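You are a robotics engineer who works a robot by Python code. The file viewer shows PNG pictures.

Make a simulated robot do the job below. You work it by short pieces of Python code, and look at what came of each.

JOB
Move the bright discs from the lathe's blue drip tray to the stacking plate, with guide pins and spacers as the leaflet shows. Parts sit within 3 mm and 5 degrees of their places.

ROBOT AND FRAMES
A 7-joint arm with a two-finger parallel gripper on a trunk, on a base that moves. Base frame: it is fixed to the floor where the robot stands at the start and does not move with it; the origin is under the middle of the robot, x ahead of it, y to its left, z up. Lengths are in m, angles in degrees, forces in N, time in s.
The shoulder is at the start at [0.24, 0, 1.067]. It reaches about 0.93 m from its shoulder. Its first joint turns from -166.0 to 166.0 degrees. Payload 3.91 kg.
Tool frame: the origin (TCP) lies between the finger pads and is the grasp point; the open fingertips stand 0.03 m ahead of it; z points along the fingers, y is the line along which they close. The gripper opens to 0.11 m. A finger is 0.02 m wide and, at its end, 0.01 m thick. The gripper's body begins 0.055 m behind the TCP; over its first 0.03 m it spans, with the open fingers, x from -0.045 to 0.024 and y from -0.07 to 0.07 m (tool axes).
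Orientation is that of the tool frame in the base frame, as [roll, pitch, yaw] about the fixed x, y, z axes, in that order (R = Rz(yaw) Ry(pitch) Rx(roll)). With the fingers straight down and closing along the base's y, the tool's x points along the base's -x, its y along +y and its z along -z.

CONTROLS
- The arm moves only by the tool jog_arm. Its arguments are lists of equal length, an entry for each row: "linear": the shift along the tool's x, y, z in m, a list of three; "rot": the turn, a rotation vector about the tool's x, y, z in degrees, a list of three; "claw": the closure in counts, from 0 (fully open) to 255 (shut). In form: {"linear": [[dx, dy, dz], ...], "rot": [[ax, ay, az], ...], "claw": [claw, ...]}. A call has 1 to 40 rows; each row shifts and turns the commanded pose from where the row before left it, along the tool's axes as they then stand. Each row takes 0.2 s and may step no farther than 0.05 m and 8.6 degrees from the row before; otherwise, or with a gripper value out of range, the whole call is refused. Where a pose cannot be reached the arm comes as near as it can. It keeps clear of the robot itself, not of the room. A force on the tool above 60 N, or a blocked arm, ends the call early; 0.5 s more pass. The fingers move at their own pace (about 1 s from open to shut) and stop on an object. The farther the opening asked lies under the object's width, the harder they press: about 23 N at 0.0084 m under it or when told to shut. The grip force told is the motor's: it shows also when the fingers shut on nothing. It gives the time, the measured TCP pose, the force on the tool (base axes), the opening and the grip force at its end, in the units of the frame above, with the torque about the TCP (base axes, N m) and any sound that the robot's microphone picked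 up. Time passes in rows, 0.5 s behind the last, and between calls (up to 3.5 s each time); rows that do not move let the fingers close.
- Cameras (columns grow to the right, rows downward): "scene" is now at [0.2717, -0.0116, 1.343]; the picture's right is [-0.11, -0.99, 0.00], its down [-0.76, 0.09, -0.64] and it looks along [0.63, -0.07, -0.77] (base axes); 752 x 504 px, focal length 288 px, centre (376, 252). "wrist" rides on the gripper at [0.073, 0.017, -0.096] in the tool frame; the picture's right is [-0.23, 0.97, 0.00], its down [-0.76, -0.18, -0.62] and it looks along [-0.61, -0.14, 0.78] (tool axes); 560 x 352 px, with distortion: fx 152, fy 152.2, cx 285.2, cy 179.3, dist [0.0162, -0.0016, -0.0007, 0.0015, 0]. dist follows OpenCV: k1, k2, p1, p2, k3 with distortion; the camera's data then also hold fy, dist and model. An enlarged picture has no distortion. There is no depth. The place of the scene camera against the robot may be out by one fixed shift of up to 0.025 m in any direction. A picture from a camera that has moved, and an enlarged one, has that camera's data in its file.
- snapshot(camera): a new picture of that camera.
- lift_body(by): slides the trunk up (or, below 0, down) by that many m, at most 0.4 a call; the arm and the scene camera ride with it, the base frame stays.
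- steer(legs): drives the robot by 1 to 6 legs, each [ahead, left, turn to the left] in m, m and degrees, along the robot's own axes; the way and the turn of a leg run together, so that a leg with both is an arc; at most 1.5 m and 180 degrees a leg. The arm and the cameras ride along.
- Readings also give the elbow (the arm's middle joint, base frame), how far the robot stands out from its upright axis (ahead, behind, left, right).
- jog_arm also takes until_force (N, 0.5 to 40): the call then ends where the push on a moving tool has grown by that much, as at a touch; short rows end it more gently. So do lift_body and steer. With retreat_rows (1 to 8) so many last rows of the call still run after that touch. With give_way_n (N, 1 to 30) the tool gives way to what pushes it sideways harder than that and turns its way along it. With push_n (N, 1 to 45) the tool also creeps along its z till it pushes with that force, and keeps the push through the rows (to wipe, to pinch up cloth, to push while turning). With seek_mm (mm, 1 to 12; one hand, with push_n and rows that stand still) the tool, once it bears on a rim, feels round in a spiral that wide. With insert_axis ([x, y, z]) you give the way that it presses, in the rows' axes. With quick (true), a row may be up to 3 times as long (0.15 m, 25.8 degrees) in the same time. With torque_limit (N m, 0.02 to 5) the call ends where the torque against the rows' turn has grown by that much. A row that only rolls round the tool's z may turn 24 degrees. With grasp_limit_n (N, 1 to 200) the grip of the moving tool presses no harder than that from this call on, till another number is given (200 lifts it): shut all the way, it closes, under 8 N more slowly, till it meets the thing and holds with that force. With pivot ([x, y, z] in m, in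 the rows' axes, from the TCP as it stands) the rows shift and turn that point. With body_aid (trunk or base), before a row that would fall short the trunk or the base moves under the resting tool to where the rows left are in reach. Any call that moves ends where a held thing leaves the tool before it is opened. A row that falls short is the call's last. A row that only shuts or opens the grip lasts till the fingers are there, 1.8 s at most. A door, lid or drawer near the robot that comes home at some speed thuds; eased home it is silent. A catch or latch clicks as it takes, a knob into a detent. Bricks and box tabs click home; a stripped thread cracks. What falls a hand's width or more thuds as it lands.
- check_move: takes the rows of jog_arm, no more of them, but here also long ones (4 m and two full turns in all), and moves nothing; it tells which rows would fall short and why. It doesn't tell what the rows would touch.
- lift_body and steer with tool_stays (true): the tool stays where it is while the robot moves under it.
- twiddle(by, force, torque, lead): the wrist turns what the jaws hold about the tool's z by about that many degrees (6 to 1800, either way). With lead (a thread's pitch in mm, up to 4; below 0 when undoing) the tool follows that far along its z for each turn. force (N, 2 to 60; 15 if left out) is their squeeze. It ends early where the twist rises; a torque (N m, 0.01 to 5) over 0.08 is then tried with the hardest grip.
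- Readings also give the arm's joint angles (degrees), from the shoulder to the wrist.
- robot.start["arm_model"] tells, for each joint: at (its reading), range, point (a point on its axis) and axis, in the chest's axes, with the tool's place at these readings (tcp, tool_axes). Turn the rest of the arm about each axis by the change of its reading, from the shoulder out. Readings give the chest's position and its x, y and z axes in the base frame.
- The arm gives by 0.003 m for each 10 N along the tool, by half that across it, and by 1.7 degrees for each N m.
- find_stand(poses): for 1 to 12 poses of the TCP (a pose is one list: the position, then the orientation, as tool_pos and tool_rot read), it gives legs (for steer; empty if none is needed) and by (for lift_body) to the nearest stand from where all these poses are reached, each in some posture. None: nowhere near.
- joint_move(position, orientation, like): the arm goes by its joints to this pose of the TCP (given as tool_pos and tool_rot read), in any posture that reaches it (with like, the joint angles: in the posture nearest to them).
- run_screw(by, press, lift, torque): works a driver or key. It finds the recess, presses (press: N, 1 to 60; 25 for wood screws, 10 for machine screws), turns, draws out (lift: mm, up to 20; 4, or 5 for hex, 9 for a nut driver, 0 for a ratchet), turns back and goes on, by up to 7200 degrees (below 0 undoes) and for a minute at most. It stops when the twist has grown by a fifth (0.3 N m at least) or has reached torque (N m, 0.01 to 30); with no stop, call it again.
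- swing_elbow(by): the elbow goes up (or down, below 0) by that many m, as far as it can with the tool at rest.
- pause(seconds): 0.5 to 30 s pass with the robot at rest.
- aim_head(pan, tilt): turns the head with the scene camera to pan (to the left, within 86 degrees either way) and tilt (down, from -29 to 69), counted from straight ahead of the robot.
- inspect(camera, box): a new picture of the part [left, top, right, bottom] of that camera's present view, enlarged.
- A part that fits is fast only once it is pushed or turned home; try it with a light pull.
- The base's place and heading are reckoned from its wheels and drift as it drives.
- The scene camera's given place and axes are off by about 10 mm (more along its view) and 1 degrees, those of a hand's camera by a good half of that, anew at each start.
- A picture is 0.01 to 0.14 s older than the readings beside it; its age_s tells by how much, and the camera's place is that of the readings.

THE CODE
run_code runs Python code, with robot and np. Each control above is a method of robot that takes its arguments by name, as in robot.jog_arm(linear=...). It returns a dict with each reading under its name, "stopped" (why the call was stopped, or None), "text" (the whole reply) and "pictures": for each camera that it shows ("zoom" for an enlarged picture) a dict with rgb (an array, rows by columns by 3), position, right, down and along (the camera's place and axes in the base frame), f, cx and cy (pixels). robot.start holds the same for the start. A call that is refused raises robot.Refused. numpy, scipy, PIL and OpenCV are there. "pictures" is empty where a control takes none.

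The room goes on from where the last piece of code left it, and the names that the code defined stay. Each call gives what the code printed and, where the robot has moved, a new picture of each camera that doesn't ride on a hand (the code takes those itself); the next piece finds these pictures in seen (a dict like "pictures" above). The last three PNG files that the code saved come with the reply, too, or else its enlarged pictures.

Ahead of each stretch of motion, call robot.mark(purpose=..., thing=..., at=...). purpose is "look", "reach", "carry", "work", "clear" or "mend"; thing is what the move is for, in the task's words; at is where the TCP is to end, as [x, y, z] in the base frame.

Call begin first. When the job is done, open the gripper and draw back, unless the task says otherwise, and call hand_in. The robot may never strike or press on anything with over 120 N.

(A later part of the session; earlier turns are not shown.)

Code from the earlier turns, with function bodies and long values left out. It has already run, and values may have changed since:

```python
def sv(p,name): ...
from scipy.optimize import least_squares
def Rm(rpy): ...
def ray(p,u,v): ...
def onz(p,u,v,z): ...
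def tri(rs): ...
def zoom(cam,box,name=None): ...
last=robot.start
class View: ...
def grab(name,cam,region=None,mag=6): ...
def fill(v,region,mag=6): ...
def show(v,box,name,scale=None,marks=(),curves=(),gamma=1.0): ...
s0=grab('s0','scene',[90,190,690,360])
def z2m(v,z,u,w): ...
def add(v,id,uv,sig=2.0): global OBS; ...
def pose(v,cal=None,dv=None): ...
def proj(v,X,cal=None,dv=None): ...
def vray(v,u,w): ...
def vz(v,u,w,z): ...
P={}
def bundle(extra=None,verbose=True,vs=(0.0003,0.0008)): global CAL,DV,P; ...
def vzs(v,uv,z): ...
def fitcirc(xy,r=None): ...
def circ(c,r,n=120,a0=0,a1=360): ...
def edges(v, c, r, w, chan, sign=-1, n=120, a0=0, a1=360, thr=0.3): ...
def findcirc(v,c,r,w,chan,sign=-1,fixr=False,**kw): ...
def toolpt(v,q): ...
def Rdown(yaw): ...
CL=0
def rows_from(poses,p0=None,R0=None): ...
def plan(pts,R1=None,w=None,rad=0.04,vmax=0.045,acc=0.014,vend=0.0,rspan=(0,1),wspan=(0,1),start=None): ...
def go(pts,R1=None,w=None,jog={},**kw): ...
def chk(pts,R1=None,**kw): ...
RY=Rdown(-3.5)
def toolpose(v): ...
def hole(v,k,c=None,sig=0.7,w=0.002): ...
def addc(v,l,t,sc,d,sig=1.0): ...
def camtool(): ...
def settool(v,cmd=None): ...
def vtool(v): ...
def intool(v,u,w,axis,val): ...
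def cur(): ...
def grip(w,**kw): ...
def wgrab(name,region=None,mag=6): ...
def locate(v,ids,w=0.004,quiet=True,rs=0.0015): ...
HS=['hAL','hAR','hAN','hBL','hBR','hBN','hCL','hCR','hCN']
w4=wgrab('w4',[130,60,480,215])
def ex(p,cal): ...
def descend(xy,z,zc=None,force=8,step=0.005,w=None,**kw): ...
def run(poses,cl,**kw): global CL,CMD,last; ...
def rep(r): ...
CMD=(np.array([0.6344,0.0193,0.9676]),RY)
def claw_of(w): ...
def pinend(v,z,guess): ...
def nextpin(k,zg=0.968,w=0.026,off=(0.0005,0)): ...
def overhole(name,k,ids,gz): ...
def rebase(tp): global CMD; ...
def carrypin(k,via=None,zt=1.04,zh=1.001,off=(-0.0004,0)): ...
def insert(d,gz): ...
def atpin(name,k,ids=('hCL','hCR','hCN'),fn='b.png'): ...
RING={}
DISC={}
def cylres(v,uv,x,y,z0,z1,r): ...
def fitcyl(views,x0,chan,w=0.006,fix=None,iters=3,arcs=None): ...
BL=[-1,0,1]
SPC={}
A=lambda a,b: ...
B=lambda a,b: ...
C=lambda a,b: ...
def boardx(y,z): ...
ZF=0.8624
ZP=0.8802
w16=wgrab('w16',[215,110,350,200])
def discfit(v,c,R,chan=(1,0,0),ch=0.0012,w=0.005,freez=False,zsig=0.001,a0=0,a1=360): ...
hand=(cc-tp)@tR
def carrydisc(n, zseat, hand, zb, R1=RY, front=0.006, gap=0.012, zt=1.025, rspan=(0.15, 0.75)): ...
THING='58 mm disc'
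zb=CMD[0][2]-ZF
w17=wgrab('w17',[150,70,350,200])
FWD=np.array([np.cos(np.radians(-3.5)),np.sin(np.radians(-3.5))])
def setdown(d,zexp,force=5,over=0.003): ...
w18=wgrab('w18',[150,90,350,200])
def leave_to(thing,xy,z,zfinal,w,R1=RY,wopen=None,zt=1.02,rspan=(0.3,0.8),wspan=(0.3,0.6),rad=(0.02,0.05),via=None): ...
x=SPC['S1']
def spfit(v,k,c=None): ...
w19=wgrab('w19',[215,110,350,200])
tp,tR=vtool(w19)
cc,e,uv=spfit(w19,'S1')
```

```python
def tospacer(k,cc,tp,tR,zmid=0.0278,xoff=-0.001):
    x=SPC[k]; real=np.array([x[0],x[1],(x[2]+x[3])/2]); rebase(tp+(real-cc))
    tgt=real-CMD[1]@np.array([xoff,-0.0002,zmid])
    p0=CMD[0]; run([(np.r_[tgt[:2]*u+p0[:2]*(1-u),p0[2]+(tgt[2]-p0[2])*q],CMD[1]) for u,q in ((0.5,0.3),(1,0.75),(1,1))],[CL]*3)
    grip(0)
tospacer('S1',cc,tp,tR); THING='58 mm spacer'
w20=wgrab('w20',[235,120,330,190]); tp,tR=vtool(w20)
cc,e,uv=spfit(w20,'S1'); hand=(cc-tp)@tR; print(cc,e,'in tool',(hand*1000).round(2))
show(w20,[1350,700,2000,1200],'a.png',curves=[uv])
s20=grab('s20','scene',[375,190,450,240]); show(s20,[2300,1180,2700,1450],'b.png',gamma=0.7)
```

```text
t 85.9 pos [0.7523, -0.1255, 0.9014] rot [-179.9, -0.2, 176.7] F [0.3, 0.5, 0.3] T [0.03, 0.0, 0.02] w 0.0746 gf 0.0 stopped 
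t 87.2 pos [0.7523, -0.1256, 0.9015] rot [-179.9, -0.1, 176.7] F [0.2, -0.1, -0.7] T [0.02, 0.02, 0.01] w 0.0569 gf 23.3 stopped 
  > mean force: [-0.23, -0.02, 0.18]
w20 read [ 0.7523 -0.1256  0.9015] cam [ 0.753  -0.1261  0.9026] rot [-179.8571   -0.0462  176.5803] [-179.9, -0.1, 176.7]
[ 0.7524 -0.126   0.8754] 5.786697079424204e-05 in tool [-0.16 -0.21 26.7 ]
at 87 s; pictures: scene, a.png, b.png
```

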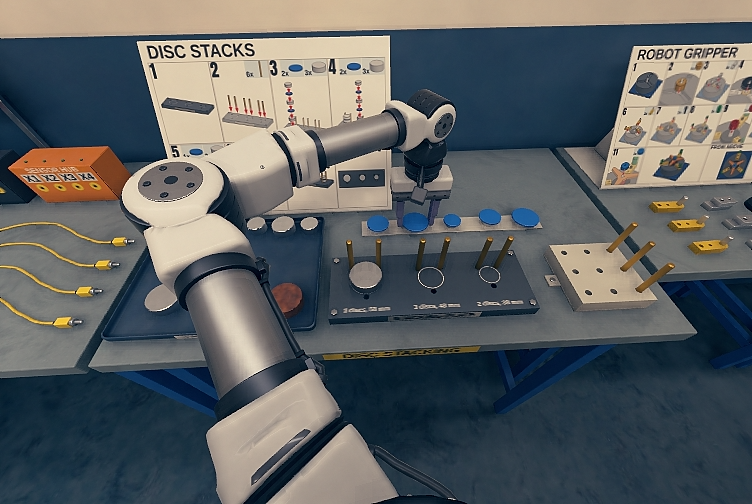

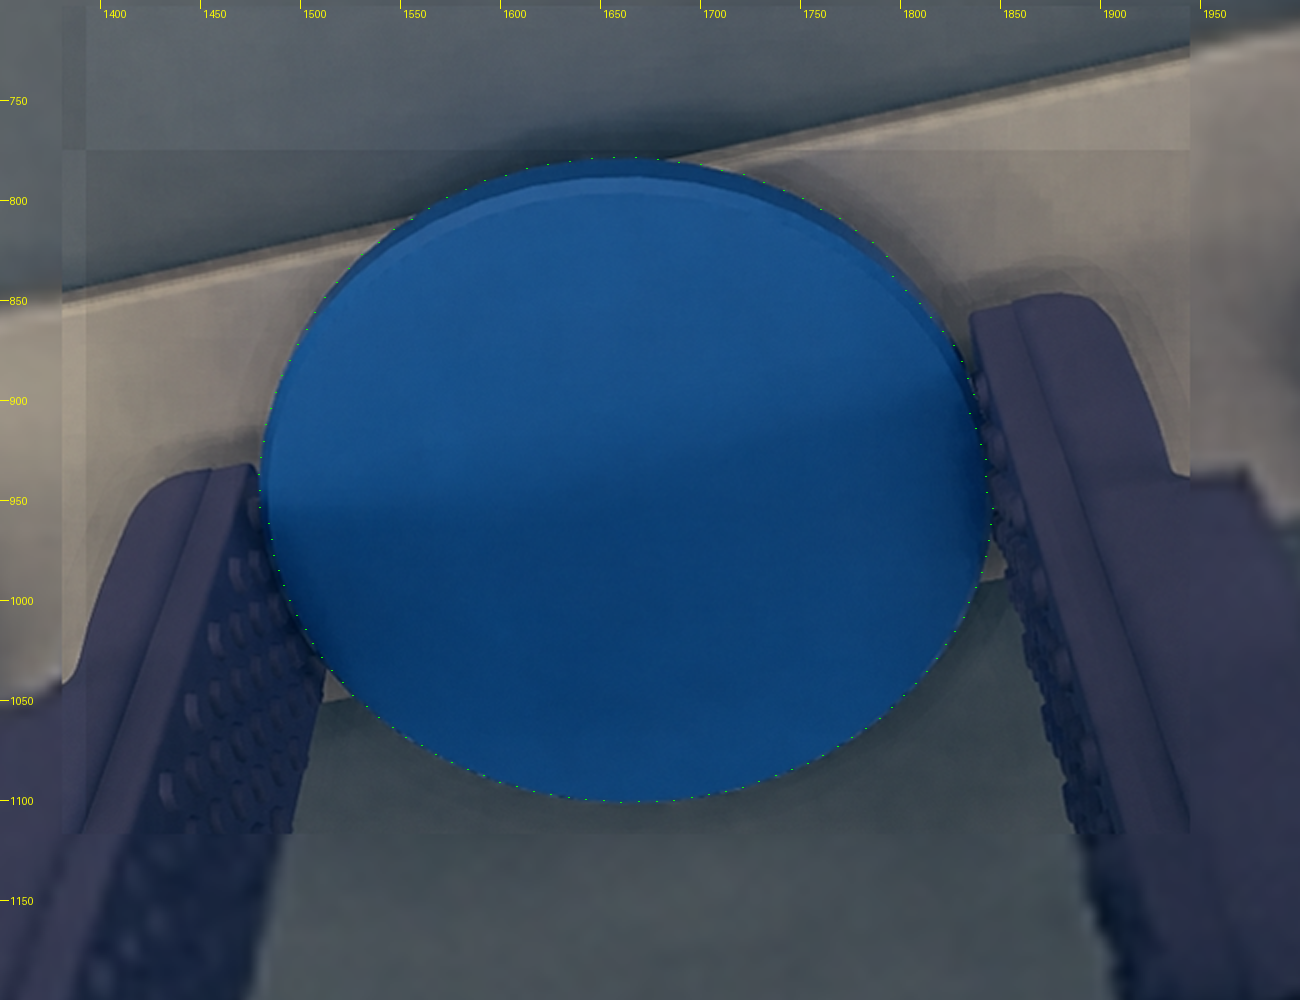

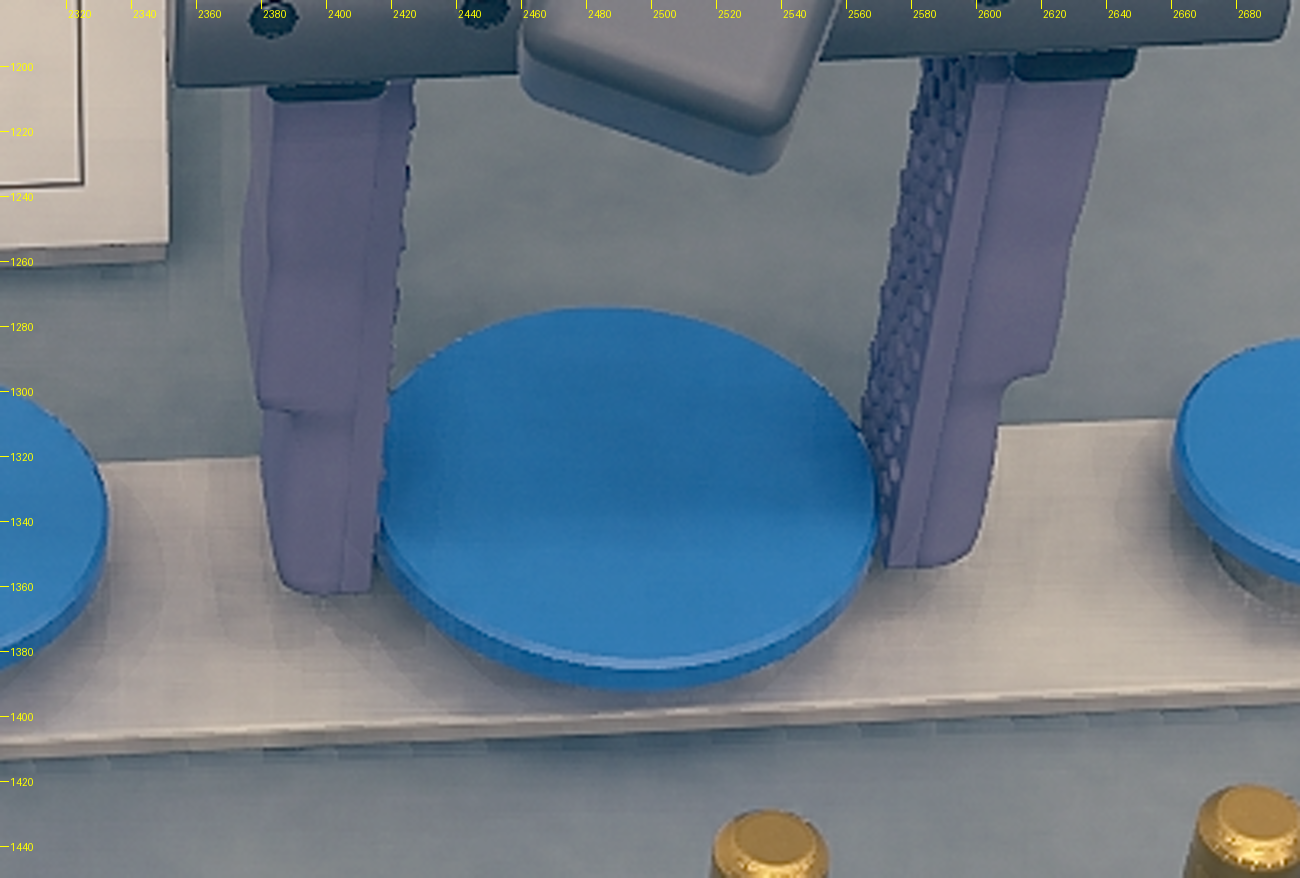

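```python
rebase(np.r_[SPC['S1'][:2],0.8749]-tR@hand)
zb=hand[2]+0.003; TOP={'A':ZP+0.020,'B':ZP,'C':ZP}
carrydisc('A',TOP['A'],hand,zb)
def hoversp(name,n,k,hand,ids):
    v=wgrab(name,[150,70,350,200] if n!='C' else [215,70,420,200]); tp,tR=locate(v,ids)
    cc,e,uv=spfit(v,k,tp+tR@hand); print(cc,round(e*1000,3),'in tool',((cc-tp)@tR*1000).round(2),'ring-part',((RING[n]-cc)*1000).round(2))
    show(v,[900,450,2300,1350],'a.png',curves=[uv],marks=[(*proj(v,P[k]),k) for k in P],scale=0.8); rebase(tp)
    return (RING[n]-cc)[:2]
d=hoversp('w21','A','S1',hand,['hAN','hBN'])
```

```text
t 91.1 pos [0.6003, -0.0044, 0.9417] rot [-179.9, -0.1, 176.7] F [-0.6, 0.3, -0.1] T [-0.01, 0.02, 0.03] w 0.0569 gf 23.0 stopped 
  rows 17 err mm [-1.7 -0.9 -0.2] q [-65.8, 100.3, 81.0, 129.9, 76.3, 90.1, 118.4] elbow [0.4156, 0.3087, 1.1399] chest [0.1404, 0.0, 1.0687]
w21 read [ 0.6003 -0.0044  0.9417] cam [ 0.5997 -0.0028  0.9426] rot [-179.8227   -0.0347  176.5398] [-179.9, -0.1, 176.7]
w21 ['hAN', 'hBN'] rms 0.12 true tool [ 0.6007 -0.0035  0.9423] [-179.89   -0.05  176.64] cmd [ 0.602  -0.0035  0.9419] true-cmd [-1.3  0.   0.4] true-read [0.4 0.9 0.6]
[ 0.6008 -0.0038  0.9156] 0.059 in tool [-0.14 -0.21 26.7 ] ring-part [  7.35  -0.12 -35.35]
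at 91 s; pictures: scene, a.png
```

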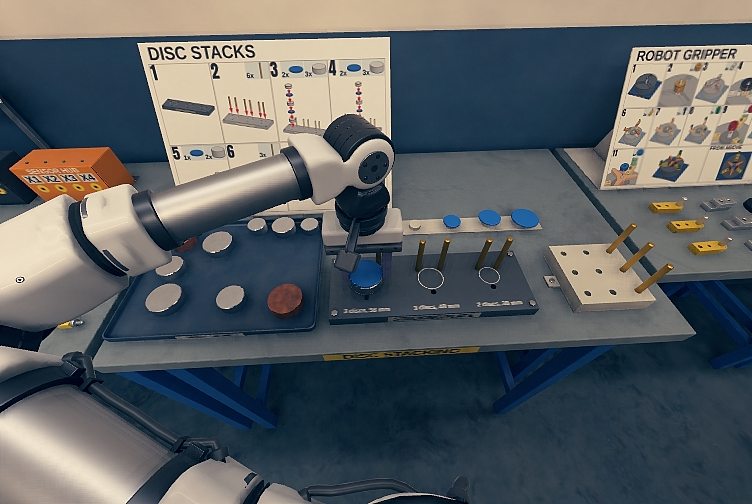

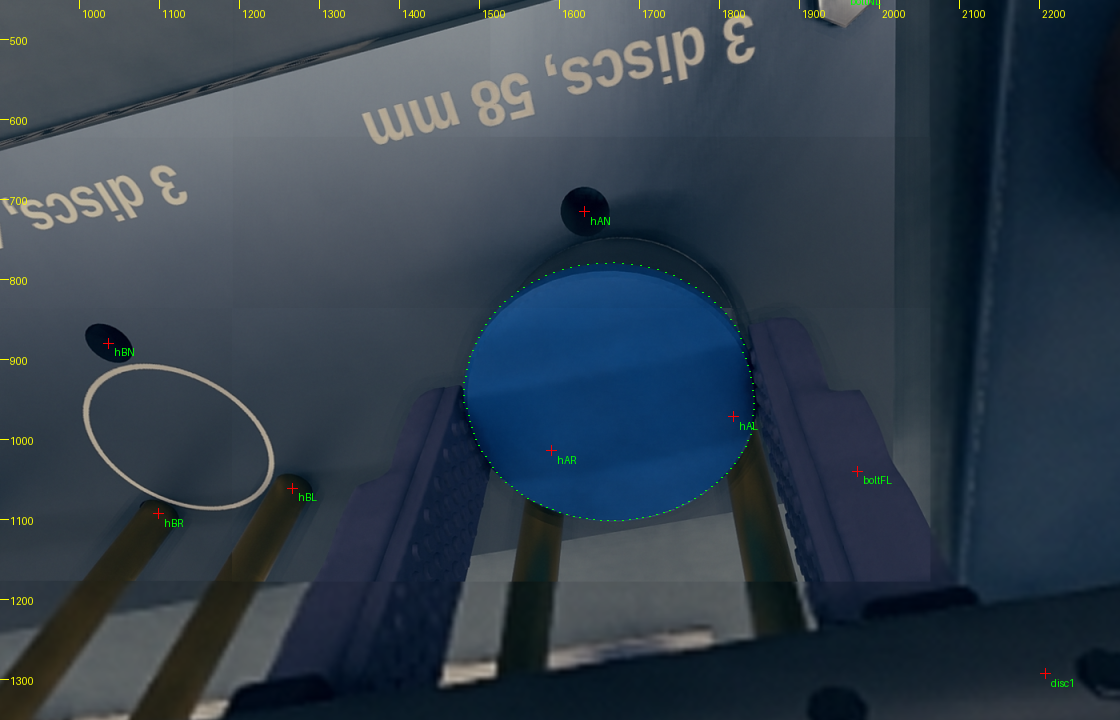

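```python
r=setdown(d+FWD*0.0003,TOP['A']+zb,force=3)
w22=wgrab('w22',[150,90,350,200]); tp,tR=locate(w22,['hAN','hBN'])
cc,e,uv=spfit(w22,'S1',tp+tR@hand); print(cc,e,((cc-tp)@tR*1000).round(2),'ring-part',(RING['A']-cc)*1000); rebase(tp)
sc=1760/1300
print('rusty',vz(s0,540+398*sc,1140+207*sc,0.886),vz(s0,540+864*sc,1140+480*sc,0.886))
for k,yaws in (('A2',(-3.5,10)),('A1',(10,25,40))):
    for yw in yaws:
        c=DISC[k]; print(k,yw,end=' '); chk([[CMD[0][0],CMD[0][1],1.02],[c[0],c[1],1.02],[c[0],c[1],0.90]],Rdown(yw),rad=[0.02,0.06],rspan=(0.25,0.8))
```

```text
t 92.6 pos [0.6081, -0.005, 0.9309] rot [-179.9, -0.1, 176.7] F [0.2, 0.2, 0.6] T [-0.02, -0.01, -0.01] w 0.0569 gf 22.4 stopped stopped in row 5: the force on the tool changed by as much as was aske
z-zexp mm 1.0
w22 read [ 0.6081 -0.005   0.9309] cam [ 0.6081 -0.0037  0.9323] rot [-179.7344   -0.1146  176.6011] [-179.9, -0.1, 176.7]
w22 ['hAN', 'hBN'] rms 0.03 true tool [ 0.6083 -0.0039  0.931 ] [-179.88   -0.07  176.62] cmd [ 0.6083 -0.0037  0.9309] true-cmd [-0.1 -0.2  0.1] true-read [0.2 1.1 0.1]
[ 0.6084 -0.0042  0.9043] 5.6488575730078566e-05 [-0.18 -0.23 26.75] ring-part [ -0.2677   0.2529 -24.0646]
rusty [0.7596 0.3682 0.886 ] [0.5849 0.1392 0.886 ]
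A2 -3.5 19 every row is in reach
A2 10 19 every row is in reach
A1 10 20 every row is in reach
A1 25 20 every row is in reach
A1 40 21 every row is in reach
at 93 s; pictures: scene, 353_zoom.png, 354_zoom.png, 355_zoom.png
```

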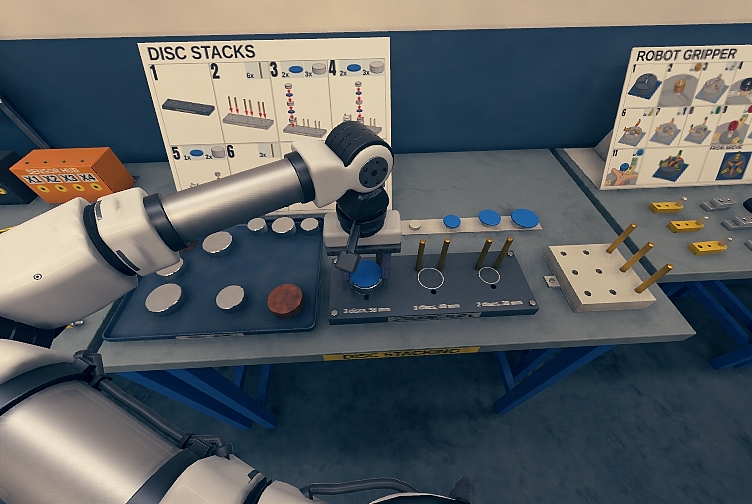

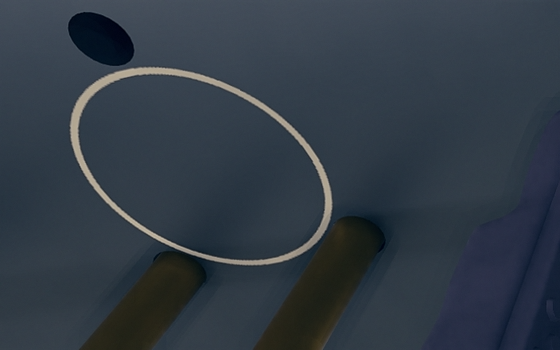

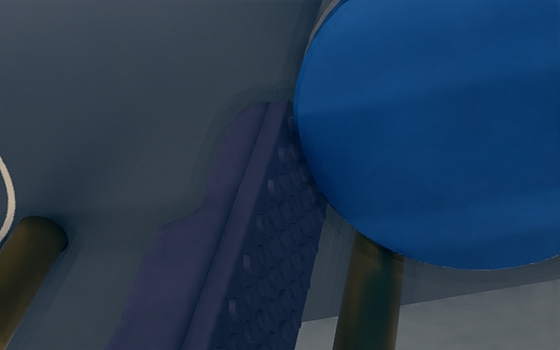

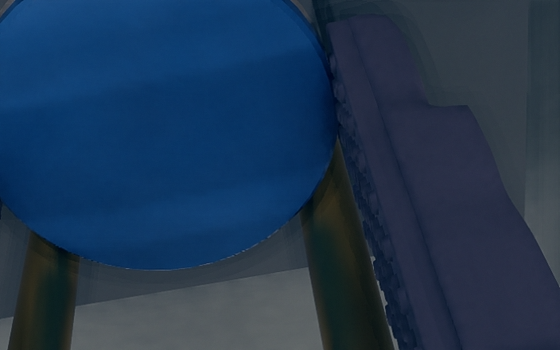

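```python
sc=1760/1300; T=lambda a,b,z=0.875: vz(s0,540+a*sc,1140+b*sc,z)
print('left rim',T(330,162),T(200,395),T(62,632)); print('near rim',T(90,655),T(970,608)); print('right rim',T(1033,135),T(998,580)); print('far rim',T(360,149),T(1015,122))
for nm,(a,b) in {'R2':(398,207),'R1':(864,480)}.items():
    for z in (0.884,0.888):
        c,rr,e,uv=findcirc(s0,T(a,b,z),0.028,0.007,[1,0,-1],a0=-50,a1=110); print(nm,c,rr,e)
print(findcirc(w4,[0.585,0.139,0.886],0.029,0.007,[1,0,-1],a0=-50,a1=110)[:3])
show(s0,[560,1300,1300,2060],'a.png',gamma=0.6)
```

```text
left rim [0.8067 0.4205 0.875 ] [0.6675 0.4265 0.875 ] [0.5613 0.4332 0.875 ]
near rim [0.5506 0.4186 0.875 ] [0.5312 0.0983 0.875 ]
right rim [0.7838 0.0752 0.875 ] [0.5414 0.0881 0.875 ]
far rim [0.8145 0.4088 0.875 ] [0.7944 0.0843 0.875 ]
R2 [0.7627 0.3706 0.884 ] 0.024838984440527234 4.40622175870084e-05
R2 [0.7586 0.3673 0.888 ] 0.02461292893920963 4.42091857102405e-05
R1 [0.5874 0.1402 0.884 ] 0.02994911698206241 9.550849628357783e-06
R1 [0.5848 0.139  0.888 ] 0.029676228720237362 4.753769735004604e-06
(array([0.587 , 0.1395, 0.886 ]), np.float64(0.02963311645237445), np.float64(4.413074709882017e-05))
at 93 s; pictures: a.png
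```

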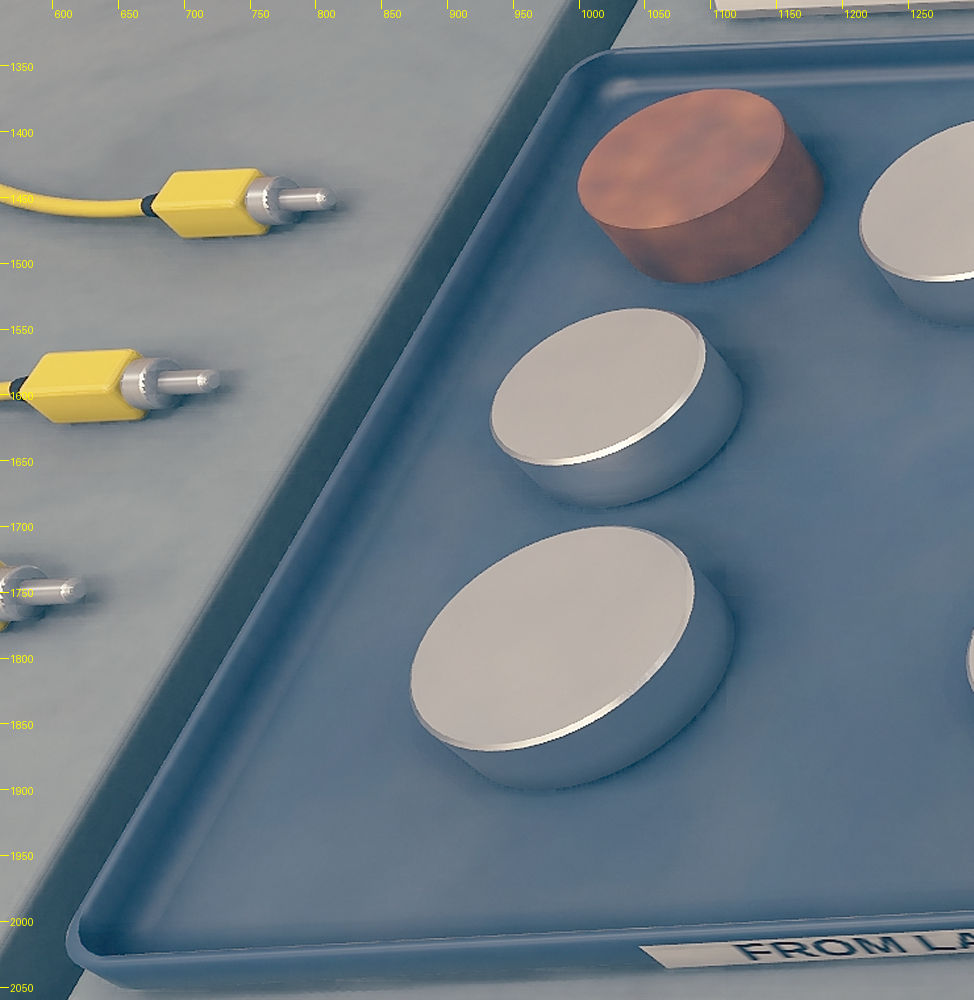

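```python
RAD={'A':0.029,'B':0.024,'C':0.019}
def atdisc(name,k,fn='b.png'):
    v=wgrab(name,[225,120,340,195]); tp,tR=vtool(v)
    cc,e,uv=discfit(v,DISC[k],RAD[k[0]]); hand=(cc-tp)@tR
    print('disc',cc,round(e*1000,3),'in tool',(hand*1000).round(2),'map',DISC[k])
    rebase(tp+(np.r_[DISC[k][:2],0.8810]-cc))
    show(v,[1200,600,2200,1300],fn,curves=[uv],scale=0.8); return hand
def hoverdisc(name,n,hand,ids,fn='a.png'):
    v=wgrab(name,{'A':[150,70,350,200],'B':[150,70,420,200],'C':[215,70,420,200]}[n]); tp,tR=locate(v,ids)
    cc,e,uv=discfit(v,tp+tR@hand,RAD[n]); print(cc,round(e*1000,3),'in tool',((cc-tp)@tR*1000).round(2),'ring-part',((RING[n]-cc)*1000).round(2))
    show(v,[900,450,2500,1350],fn,curves=[uv],marks=[(*proj(v,P[k]),k) for k in P],scale=0.75); rebase(tp)
    return (RING[n]-cc)[:2]
TOP['A']+=0.006
c=DISC['A2']; R1=Rdown(20)
leave_to('58 mm disc',c[:2]+(R1@[0.001,0,0])[:2],0.8994,0.8994,0.074,R1=R1,rad=(0.02,0.06),rspan=(0.25,0.8))
hand=atdisc('w23','A2')
if abs(hand[1])<0.003 and abs(hand[0])<0.005:
    grip(0); THING='58 mm disc'; zb=hand[2]+0.0188
    carrydisc('A',TOP['A'],hand,zb)
    d=hoverdisc('w24','A',hand,['hAN','hBN'])
```

```text
t 93.4 pos [0.6081, -0.005, 0.9308] rot [-179.9, -0.1, 176.7] F [0.6, -0.5, -1.0] T [0.03, -0.01, 0.02] w 0.0748 gf 0.1 stopped 
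  > mean force: [-0.12, -0.1, 0.12]
t 97.6 pos [0.7385, 0.2897, 0.8978] rot [179.8, -0.2, -159.8] F [1.0, 0.6, -0.7] T [0.03, 0.0, 0.0] w 0.0748 gf 0.0 stopped 
  rows 19 err mm [-2.  -1.2 -1.6] q [-72.6, 92.5, 87.5, 84.9, 87.7, 92.9, 147.4] elbow [0.3813, 0.3342, 1.0855] chest [0.1404, 0.0, 1.0687]
w23 read [0.7385 0.2897 0.8978] cam [0.7391 0.2899 0.8999] rot [ 179.9245   -0.1995 -159.9568] [179.8, -0.2, -159.8]
disc [0.7405 0.2915 0.8818] 0.036 in tool [-1.48  0.76 16.93] map [0.7414 0.2912 0.8812]
t 98.9 pos [0.7384, 0.2898, 0.8979] rot [179.8, -0.2, -159.8] F [0.8, 0.0, 0.1] T [0.01, -0.01, -0.01] w 0.057 gf 23.0 stopped 
  > mean force: [0.15, -0.01, -0.1]
t 103.1 pos [0.6013, -0.0025, 0.9542] rot [179.8, -0.1, 176.8] F [0.0, 0.3, -3.1] T [0.01, 0.01, 0.02] w 0.057 gf 22.7 stopped 
  rows 19 err mm [0.6 0.9 0.3] q [-65.9, 101.5, 79.4, 129.3, 74.5, 91.0, 118.6] elbow [0.4136, 0.3045, 1.145] chest [0.1406, 0.0, 1.0691]
w24 read [ 0.6013 -0.0025  0.9542] cam [ 0.601  -0.0028  0.9564] rot [179.8437  -0.102  176.6734] [179.8, -0.1, 176.8]
w24 ['hAN', 'hBN'] rms 0.05 true tool [ 0.6006 -0.0023  0.9552] [179.89  -0.07 176.66] cmd [ 0.6007 -0.0034  0.9539] true-cmd [-0.1  1.2  1.2] true-read [-0.7  0.2  1. ]
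[ 0.6022 -0.0025  0.9382] 0.051 in tool [-1.67 -0.17 16.93] ring-part [  5.95  -1.4  -58.  ]
at 103 s; pictures: scene, b.png, a.png
```

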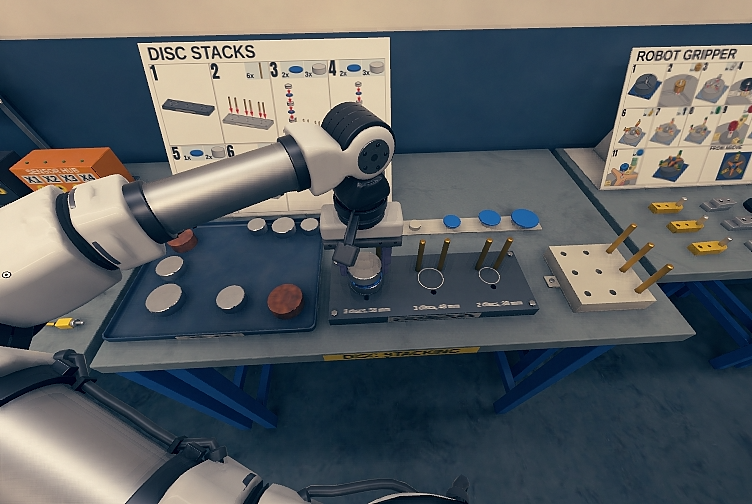

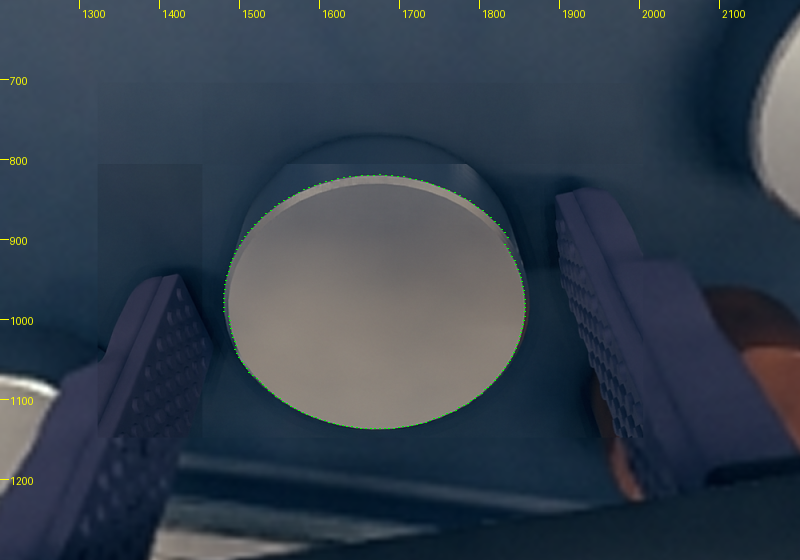

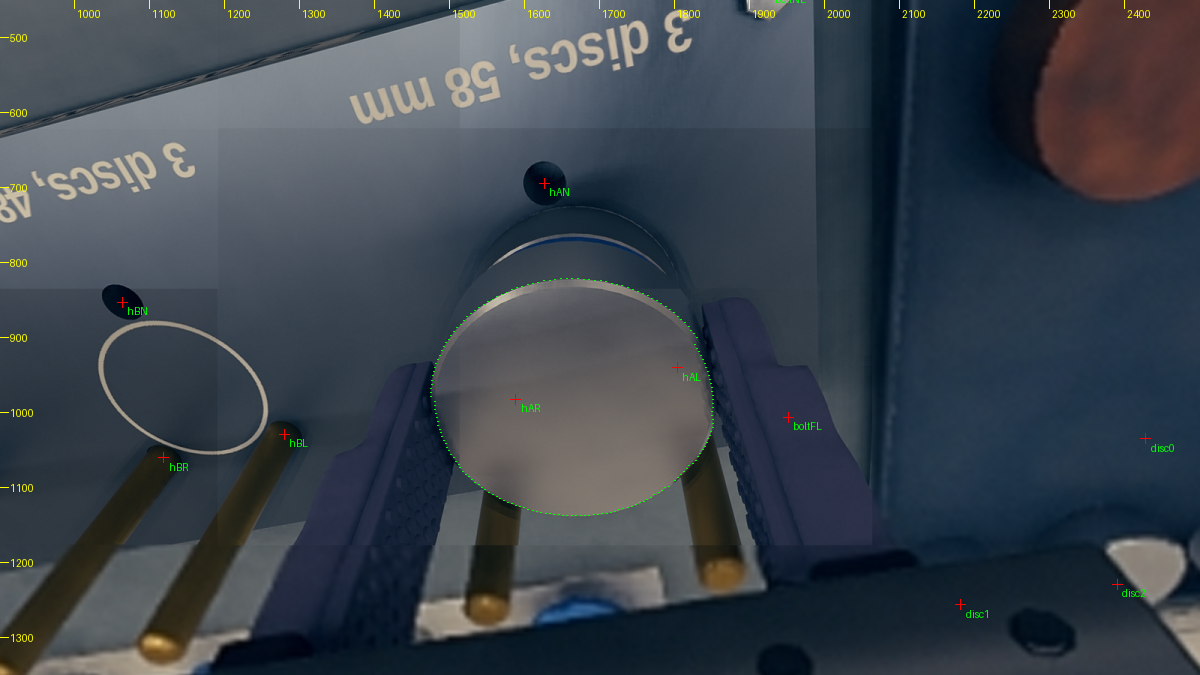

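```python
def checkset(name,n,hand,ids,sp=None):
    v=wgrab(name,{'A':[150,90,350,200],'B':[150,90,420,200],'C':[215,90,420,200]}[n]); tp,tR=locate(v,ids)
    cc,e,uv=spfit(v,sp,tp+tR@hand) if sp else discfit(v,tp+tR@hand,RAD[n])
    print('SET',cc,round(e*1000,3),((cc-tp)@tR*1000).round(2),'ring-part',((RING[n]-cc)*1000).round(2)); rebase(tp)
    return np.linalg.norm((RING[n]-cc)[:2])<0.001,cc
def fetchspacer(k,name,w,wopen):
    global THING
    x=SPC[k]; nm=f'{round(x[4]*2000+0.5)} mm spacer'
    leave_to(nm,x[:2]-FWD*0.001,0.915,0.9026,w,wopen=wopen); THING=nm
    v=wgrab(name,[225,110,340,190]); tp,tR=vtool(v)
    cc,e,uv=spfit(v,k); print(cc,round(e*1000,3),'in tool',((cc-tp)@tR*1000).round(2),'expected',x[:2])
    show(v,[1200,600,2200,1300],'b.png',curves=[uv],scale=0.8)
    return cc,tp,tR,e
r=setdown(d+FWD*0.0003,TOP['A']+zb)
ok,cc=checkset('w25','A',hand,['hAN','hBN'])
if ok:
    TOP['A']+=0.020
    cc,tp,tR,e=fetchspacer('S4','w26',0.074,0.074)
```

```text
t 105.0 pos [0.606, -0.0045, 0.9418] rot [179.8, -0.2, 176.7] F [0.0, 0.5, -2.4] T [-0.01, 0.02, -0.04] w 0.057 gf 22.5 stopped stopped in row 5: the force on the tool changed by as much as was aske
z-zexp mm -0.1
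w25 read [ 0.606  -0.0045  0.9418] cam [ 0.607  -0.0037  0.9428] rot [179.8567  -0.1472 176.6229] [179.8, -0.2, 176.7]
w25 ['hAN', 'hBN'] rms 0.06 true tool [ 0.6067 -0.0038  0.9412] [179.88  -0.12 176.64] cmd [ 0.6068 -0.0037  0.9418] true-cmd [-0.1 -0.1 -0.6] true-read [ 0.7  0.7 -0.6]
SET [ 0.6084 -0.0041  0.9243] 0.055 [-1.67 -0.17 16.93] ring-part [ -0.2    0.16 -44.05]
t 105.7 pos [0.6061, -0.0046, 0.9418] rot [179.8, -0.2, 176.8] F [-0.3, 0.7, 0.0] T [0.01, 0.01, 0.03] w 0.0741 gf 0.1 stopped 
  > mean force: [0.01, -0.03, -0.64]
t 110.0 pos [0.7386, -0.3717, 0.9139] rot [179.8, -0.1, 176.8] F [-0.7, 0.2, -0.2] T [-0.02, 0.01, 0.02] w 0.0741 gf 0.0 stopped 
  rows 20 err mm [ 1.7  0.3 -1.1] q [1.0, 100.3, 96.3, 71.9, 78.2, 87.6, 111.2] elbow [0.5935, -0.0419, 1.1274] chest [0.1404, 0.0, 1.0683]
w26 read [ 0.7386 -0.3717  0.9139] cam [ 0.7378 -0.3711  0.9151] rot [179.945   -0.2044 176.5602] [179.8, -0.1, 176.8]
[ 0.7371 -0.3715  0.8753] 0.052 in tool [ 0.63  0.17 39.22] expected [ 0.7379 -0.3721]
at 110 s; pictures: scene, b.png
```

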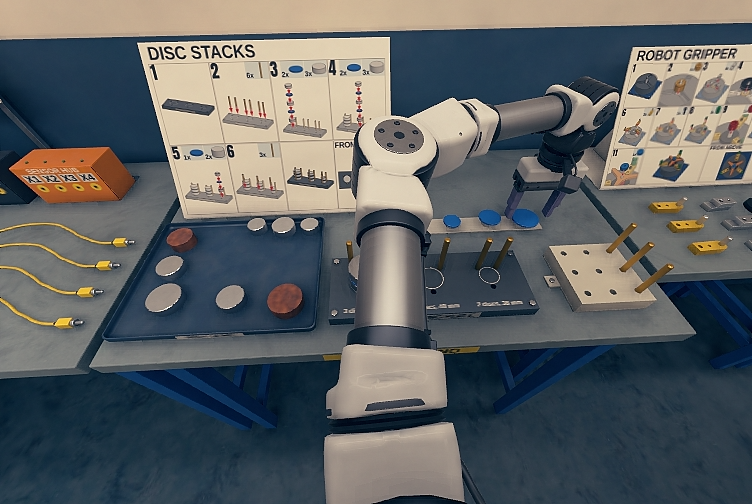

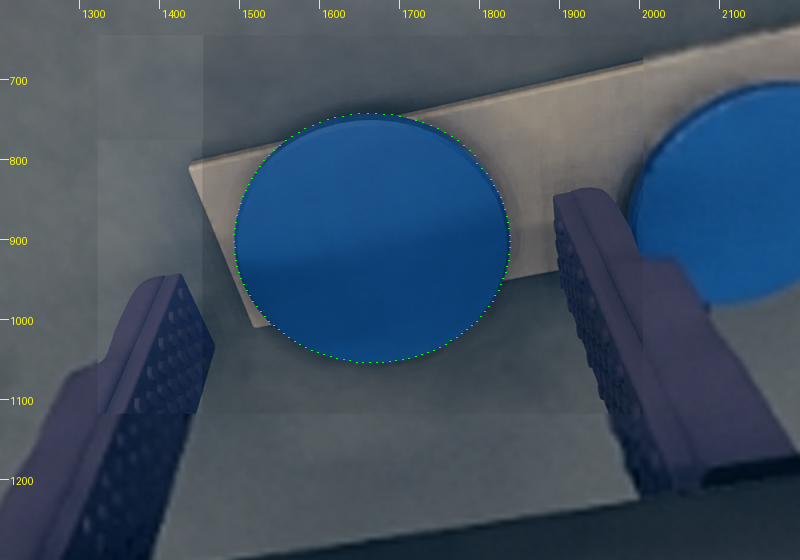

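```python
TOP['A']=ZP+0.045
def takespacer(k,cc,tp,tR,name,xoff=-0.001):
    tospacer(k,cc,tp,tR,zmid=0.0285,xoff=xoff)
    v=wgrab(name,[235,120,330,190]); tp,tR=vtool(v)
    cc,e,uv=spfit(v,k); hand=(cc-tp)@tR; print(cc,round(e*1000,3),'in tool',(hand*1000).round(2))
    rebase(np.r_[SPC[k][:2],0.8749]-tR@hand); return hand
hand=takespacer('S4',cc,tp,tR,'w27'); zb=max(hand[2]+0.0022,0.030)
if 0.026<hand[2]<0.0298 and last['grip_width']>0.054:
    carrydisc('A',TOP['A'],hand,zb)
    d=hoversp('w28','A','S4',hand,['hAN','hBN'])
```

```text
t 110.9 pos [0.7343, -0.3722, 0.9027] rot [179.8, -0.2, 176.7] F [0.0, 0.5, -0.2] T [-0.01, 0.0, -0.01] w 0.0741 gf 0.1 stopped 
t 112.3 pos [0.7343, -0.3721, 0.9027] rot [179.8, -0.2, 176.8] F [0.2, -0.2, -0.7] T [0.01, 0.0, -0.02] w 0.0569 gf 23.2 stopped 
  > mean force: [0.17, -0.08, 0.05]
w27 read [ 0.7343 -0.3721  0.9027] cam [ 0.7357 -0.3719  0.9047] rot [179.8539  -0.1822 176.5212] [179.8, -0.2, 176.8]
[ 0.7375 -0.3723  0.875 ] 0.05 in tool [-1.91 -0.29 28.12]
t 116.4 pos [0.6002, -0.0043, 0.9679] rot [179.8, -0.1, 176.7] F [-0.5, -0.3, -0.1] T [0.0, -0.05, 0.01] w 0.0569 gf 23.3 stopped 
  rows 19 err mm [-0.1 -0.9  0.4] q [-65.7, 102.1, 77.6, 128.7, 72.8, 92.1, 118.7] elbow [0.4192, 0.3053, 1.1493] chest [0.139, -0.0007, 1.0677]
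w28 read [ 0.6002 -0.0043  0.9679] cam [ 0.6006 -0.0031  0.9695] rot [179.8116  -0.1723 176.5643] [179.8, -0.1, 176.7]
w28 ['hAN', 'hBN'] rms 0.06 true tool [ 0.6005 -0.0038  0.9681] [179.88  -0.09 176.62] cmd [ 0.6003 -0.0034  0.9675] true-cmd [ 0.2 -0.4  0.5] true-read [0.3 0.5 0.2]
[ 0.6023 -0.0041  0.94  ] 0.059 in tool [-1.91 -0.27 28.1 ] ring-part [  5.84   0.24 -59.72]
at 116 s; pictures: scene, a.png
```

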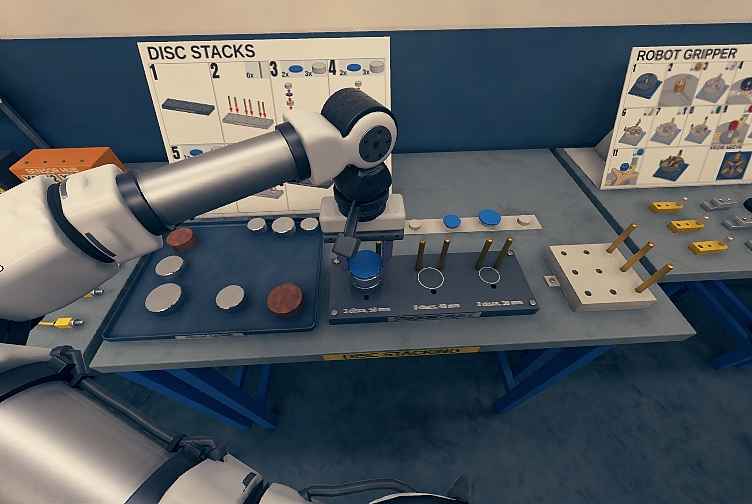

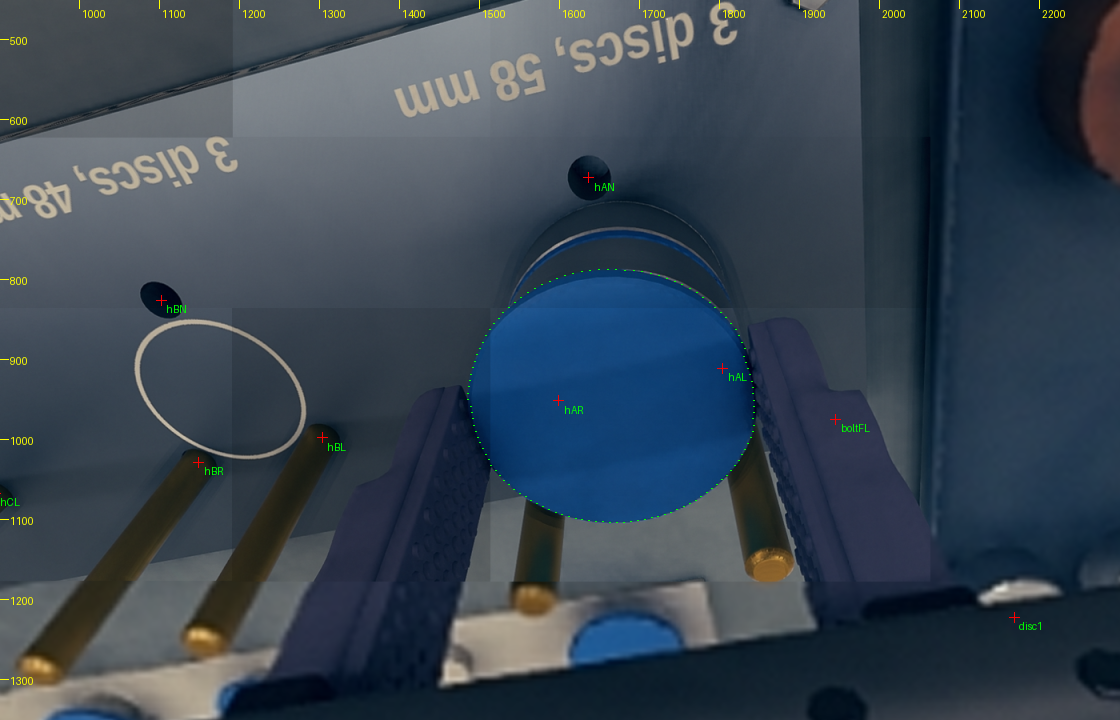

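```python
def fetchdisc(k,name,yaw,w,wopen,zg=0.8994,xoff=0.001,**kw):
    global THING
    c=DISC[k]; R1=Rdown(yaw); nm=f'{round(RAD[k[0]]*2000)} mm disc'
    leave_to(nm,c[:2]+(R1@[xoff,0,0])[:2],zg,zg,w,wopen=wopen,R1=R1,rad=(0.02,0.06),rspan=(0.25,0.8),**kw); THING=nm
    return atdisc(name,k)
r=setdown(d+FWD*0.0003,TOP['A']+zb,force=3)
ok,cc=checkset('w29','A',hand,['hAN','hBN'],sp='S4')
if ok and abs(cc[2]-TOP['A']-0.0025)<0.002:
    TOP['A']+=0.005
    hand=fetchdisc('A1','w30',25,0.074,0.074)
    if abs(hand[1])<0.003 and abs(hand[0])<0.005:
        grip(0); zb=hand[2]+0.0188
        carrydisc('A',TOP['A'],hand,zb)
        d=hoverdisc('w31','A',hand,['hAN','hBN'])
```

```text
t 118.0 pos [0.6045, -0.0047, 0.9569] rot [179.8, -0.1, 176.7] F [-0.5, -0.4, 0.4] T [0.02, -0.06, -0.01] w 0.0569 gf 22.7 stopped stopped in row 5: the force on the tool changed by as much as was aske
z-zexp mm 1.4
w29 read [ 0.6045 -0.0047  0.9569] cam [ 0.6058 -0.0046  0.9581] rot [179.7283  -0.1411 176.6054] [179.8, -0.1, 176.7]
w29 ['hAN', 'hBN'] rms 0.05 true tool [ 0.6057 -0.0044  0.9565] [179.84  -0.08 176.63] cmd [ 0.6066 -0.0036  0.9569] true-cmd [-0.9 -0.8 -0.4] true-read [ 1.2  0.3 -0.4]
SET [ 0.6076 -0.0047  0.9283] 0.06 [-1.93 -0.26 28.13] ring-part [  0.56   0.84 -48.09]
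at 118 s; pictures: scene, 428_zoom.png, 429_zoom.png, 430_zoom.png
```

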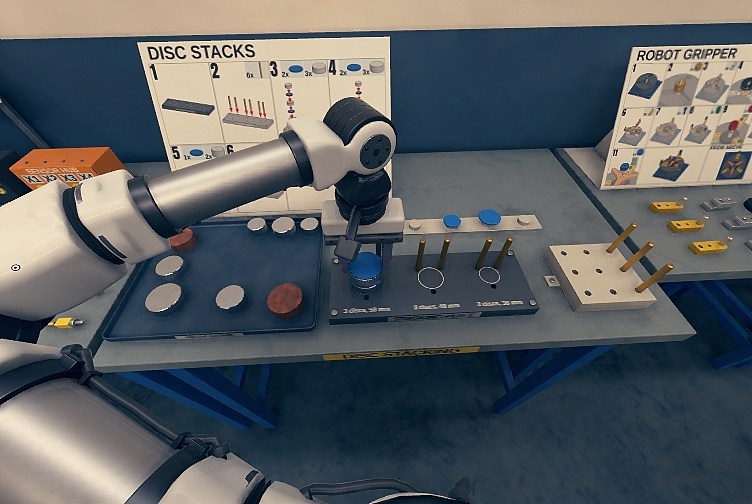

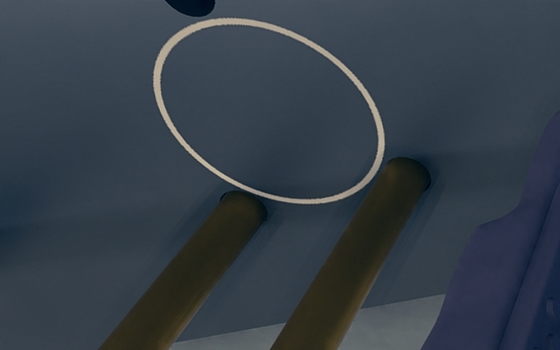

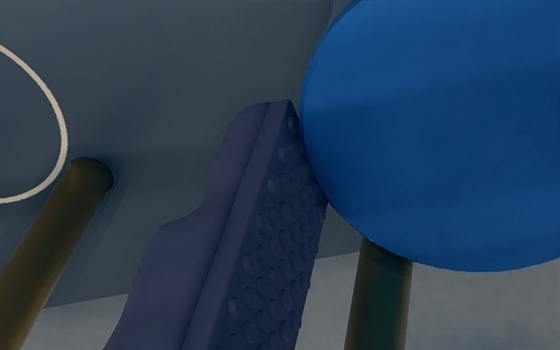

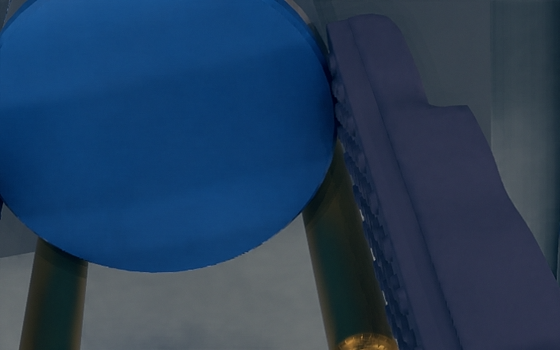

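```python
TOP['A']=ZP+0.050
hand=fetchdisc('A1','w30',25,0.074,0.074)
if abs(hand[1])<0.003 and abs(hand[0])<0.005:
    grip(0); zb=hand[2]+0.0188
    carrydisc('A',TOP['A'],hand,zb)
    d=hoverdisc('w31','A',hand,['hAN','hBN'])
```

```text
t 118.8 pos [0.6045, -0.0047, 0.9568] rot [179.8, -0.1, 176.7] F [-0.3, -0.3, 0.3] T [0.02, 0.02, -0.05] w 0.0747 gf 0.1 stopped 
  > mean force: [0.09, -0.22, 0.26]
t 123.0 pos [0.6136, 0.3561, 0.8983] rot [180.0, -0.1, -154.9] F [-0.1, -0.1, 0.9] T [0.02, 0.0, 0.02] w 0.0747 gf 0.1 stopped 
  rows 19 err mm [-1.9  1.7 -1.1] q [-93.6, 93.1, 87.0, 99.9, 86.5, 92.6, 148.5] elbow [0.2538, 0.3583, 1.0857] chest [0.1394, -0.0004, 1.0658]
w30 read [0.6136 0.3561 0.8983] cam [0.6145 0.3567 0.9007] rot [ 179.9515   -0.1235 -155.1533] [180.0, -0.1, -154.9]
disc [0.6165 0.3544 0.8812] 0.029 in tool [-1.46 -1.73 17.83] map [0.6164 0.3548 0.8812]
t 124.3 pos [0.6136, 0.356, 0.8984] rot [179.8, -0.1, -154.9] F [-1.7, 0.9, -0.5] T [0.01, 0.01, -0.03] w 0.0566 gf 23.1 stopped 
  > mean force: [0.12, 0.16, 0.18]
t 128.5 pos [0.6022, -0.0039, 0.9806] rot [180.0, -0.1, 176.6] F [-0.5, -0.3, -3.7] T [0.0, -0.04, 0.0] w 0.0566 gf 22.4 stopped 
  rows 19 err mm [ 1.5 -0.4  1.8] q [-66.6, 106.8, 77.5, 127.7, 69.3, 89.4, 120.7] elbow [0.4086, 0.3025, 1.1774] chest [0.1397, -0.0004, 1.0659]
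w31 read [ 0.6022 -0.0039  0.9806] cam [ 0.6013 -0.0041  0.979 ] rot [179.8667  -0.0503 176.3326] [180.0, -0.1, 176.6]
w31 ['hAN', 'hBN'] rms 0.09 true tool [ 0.6026 -0.0037  0.9797] [179.94  -0.03 176.44] cmd [ 0.6007 -0.0035  0.9788] true-cmd [ 1.9 -0.3  0.8] true-read [ 0.4  0.2 -0.9]
[ 0.6042 -0.004   0.962 ] 0.056 in tool [-1.64 -0.19 17.63] ring-part [  3.96   0.1  -81.81]
at 129 s; pictures: scene, b.png, a.png
```

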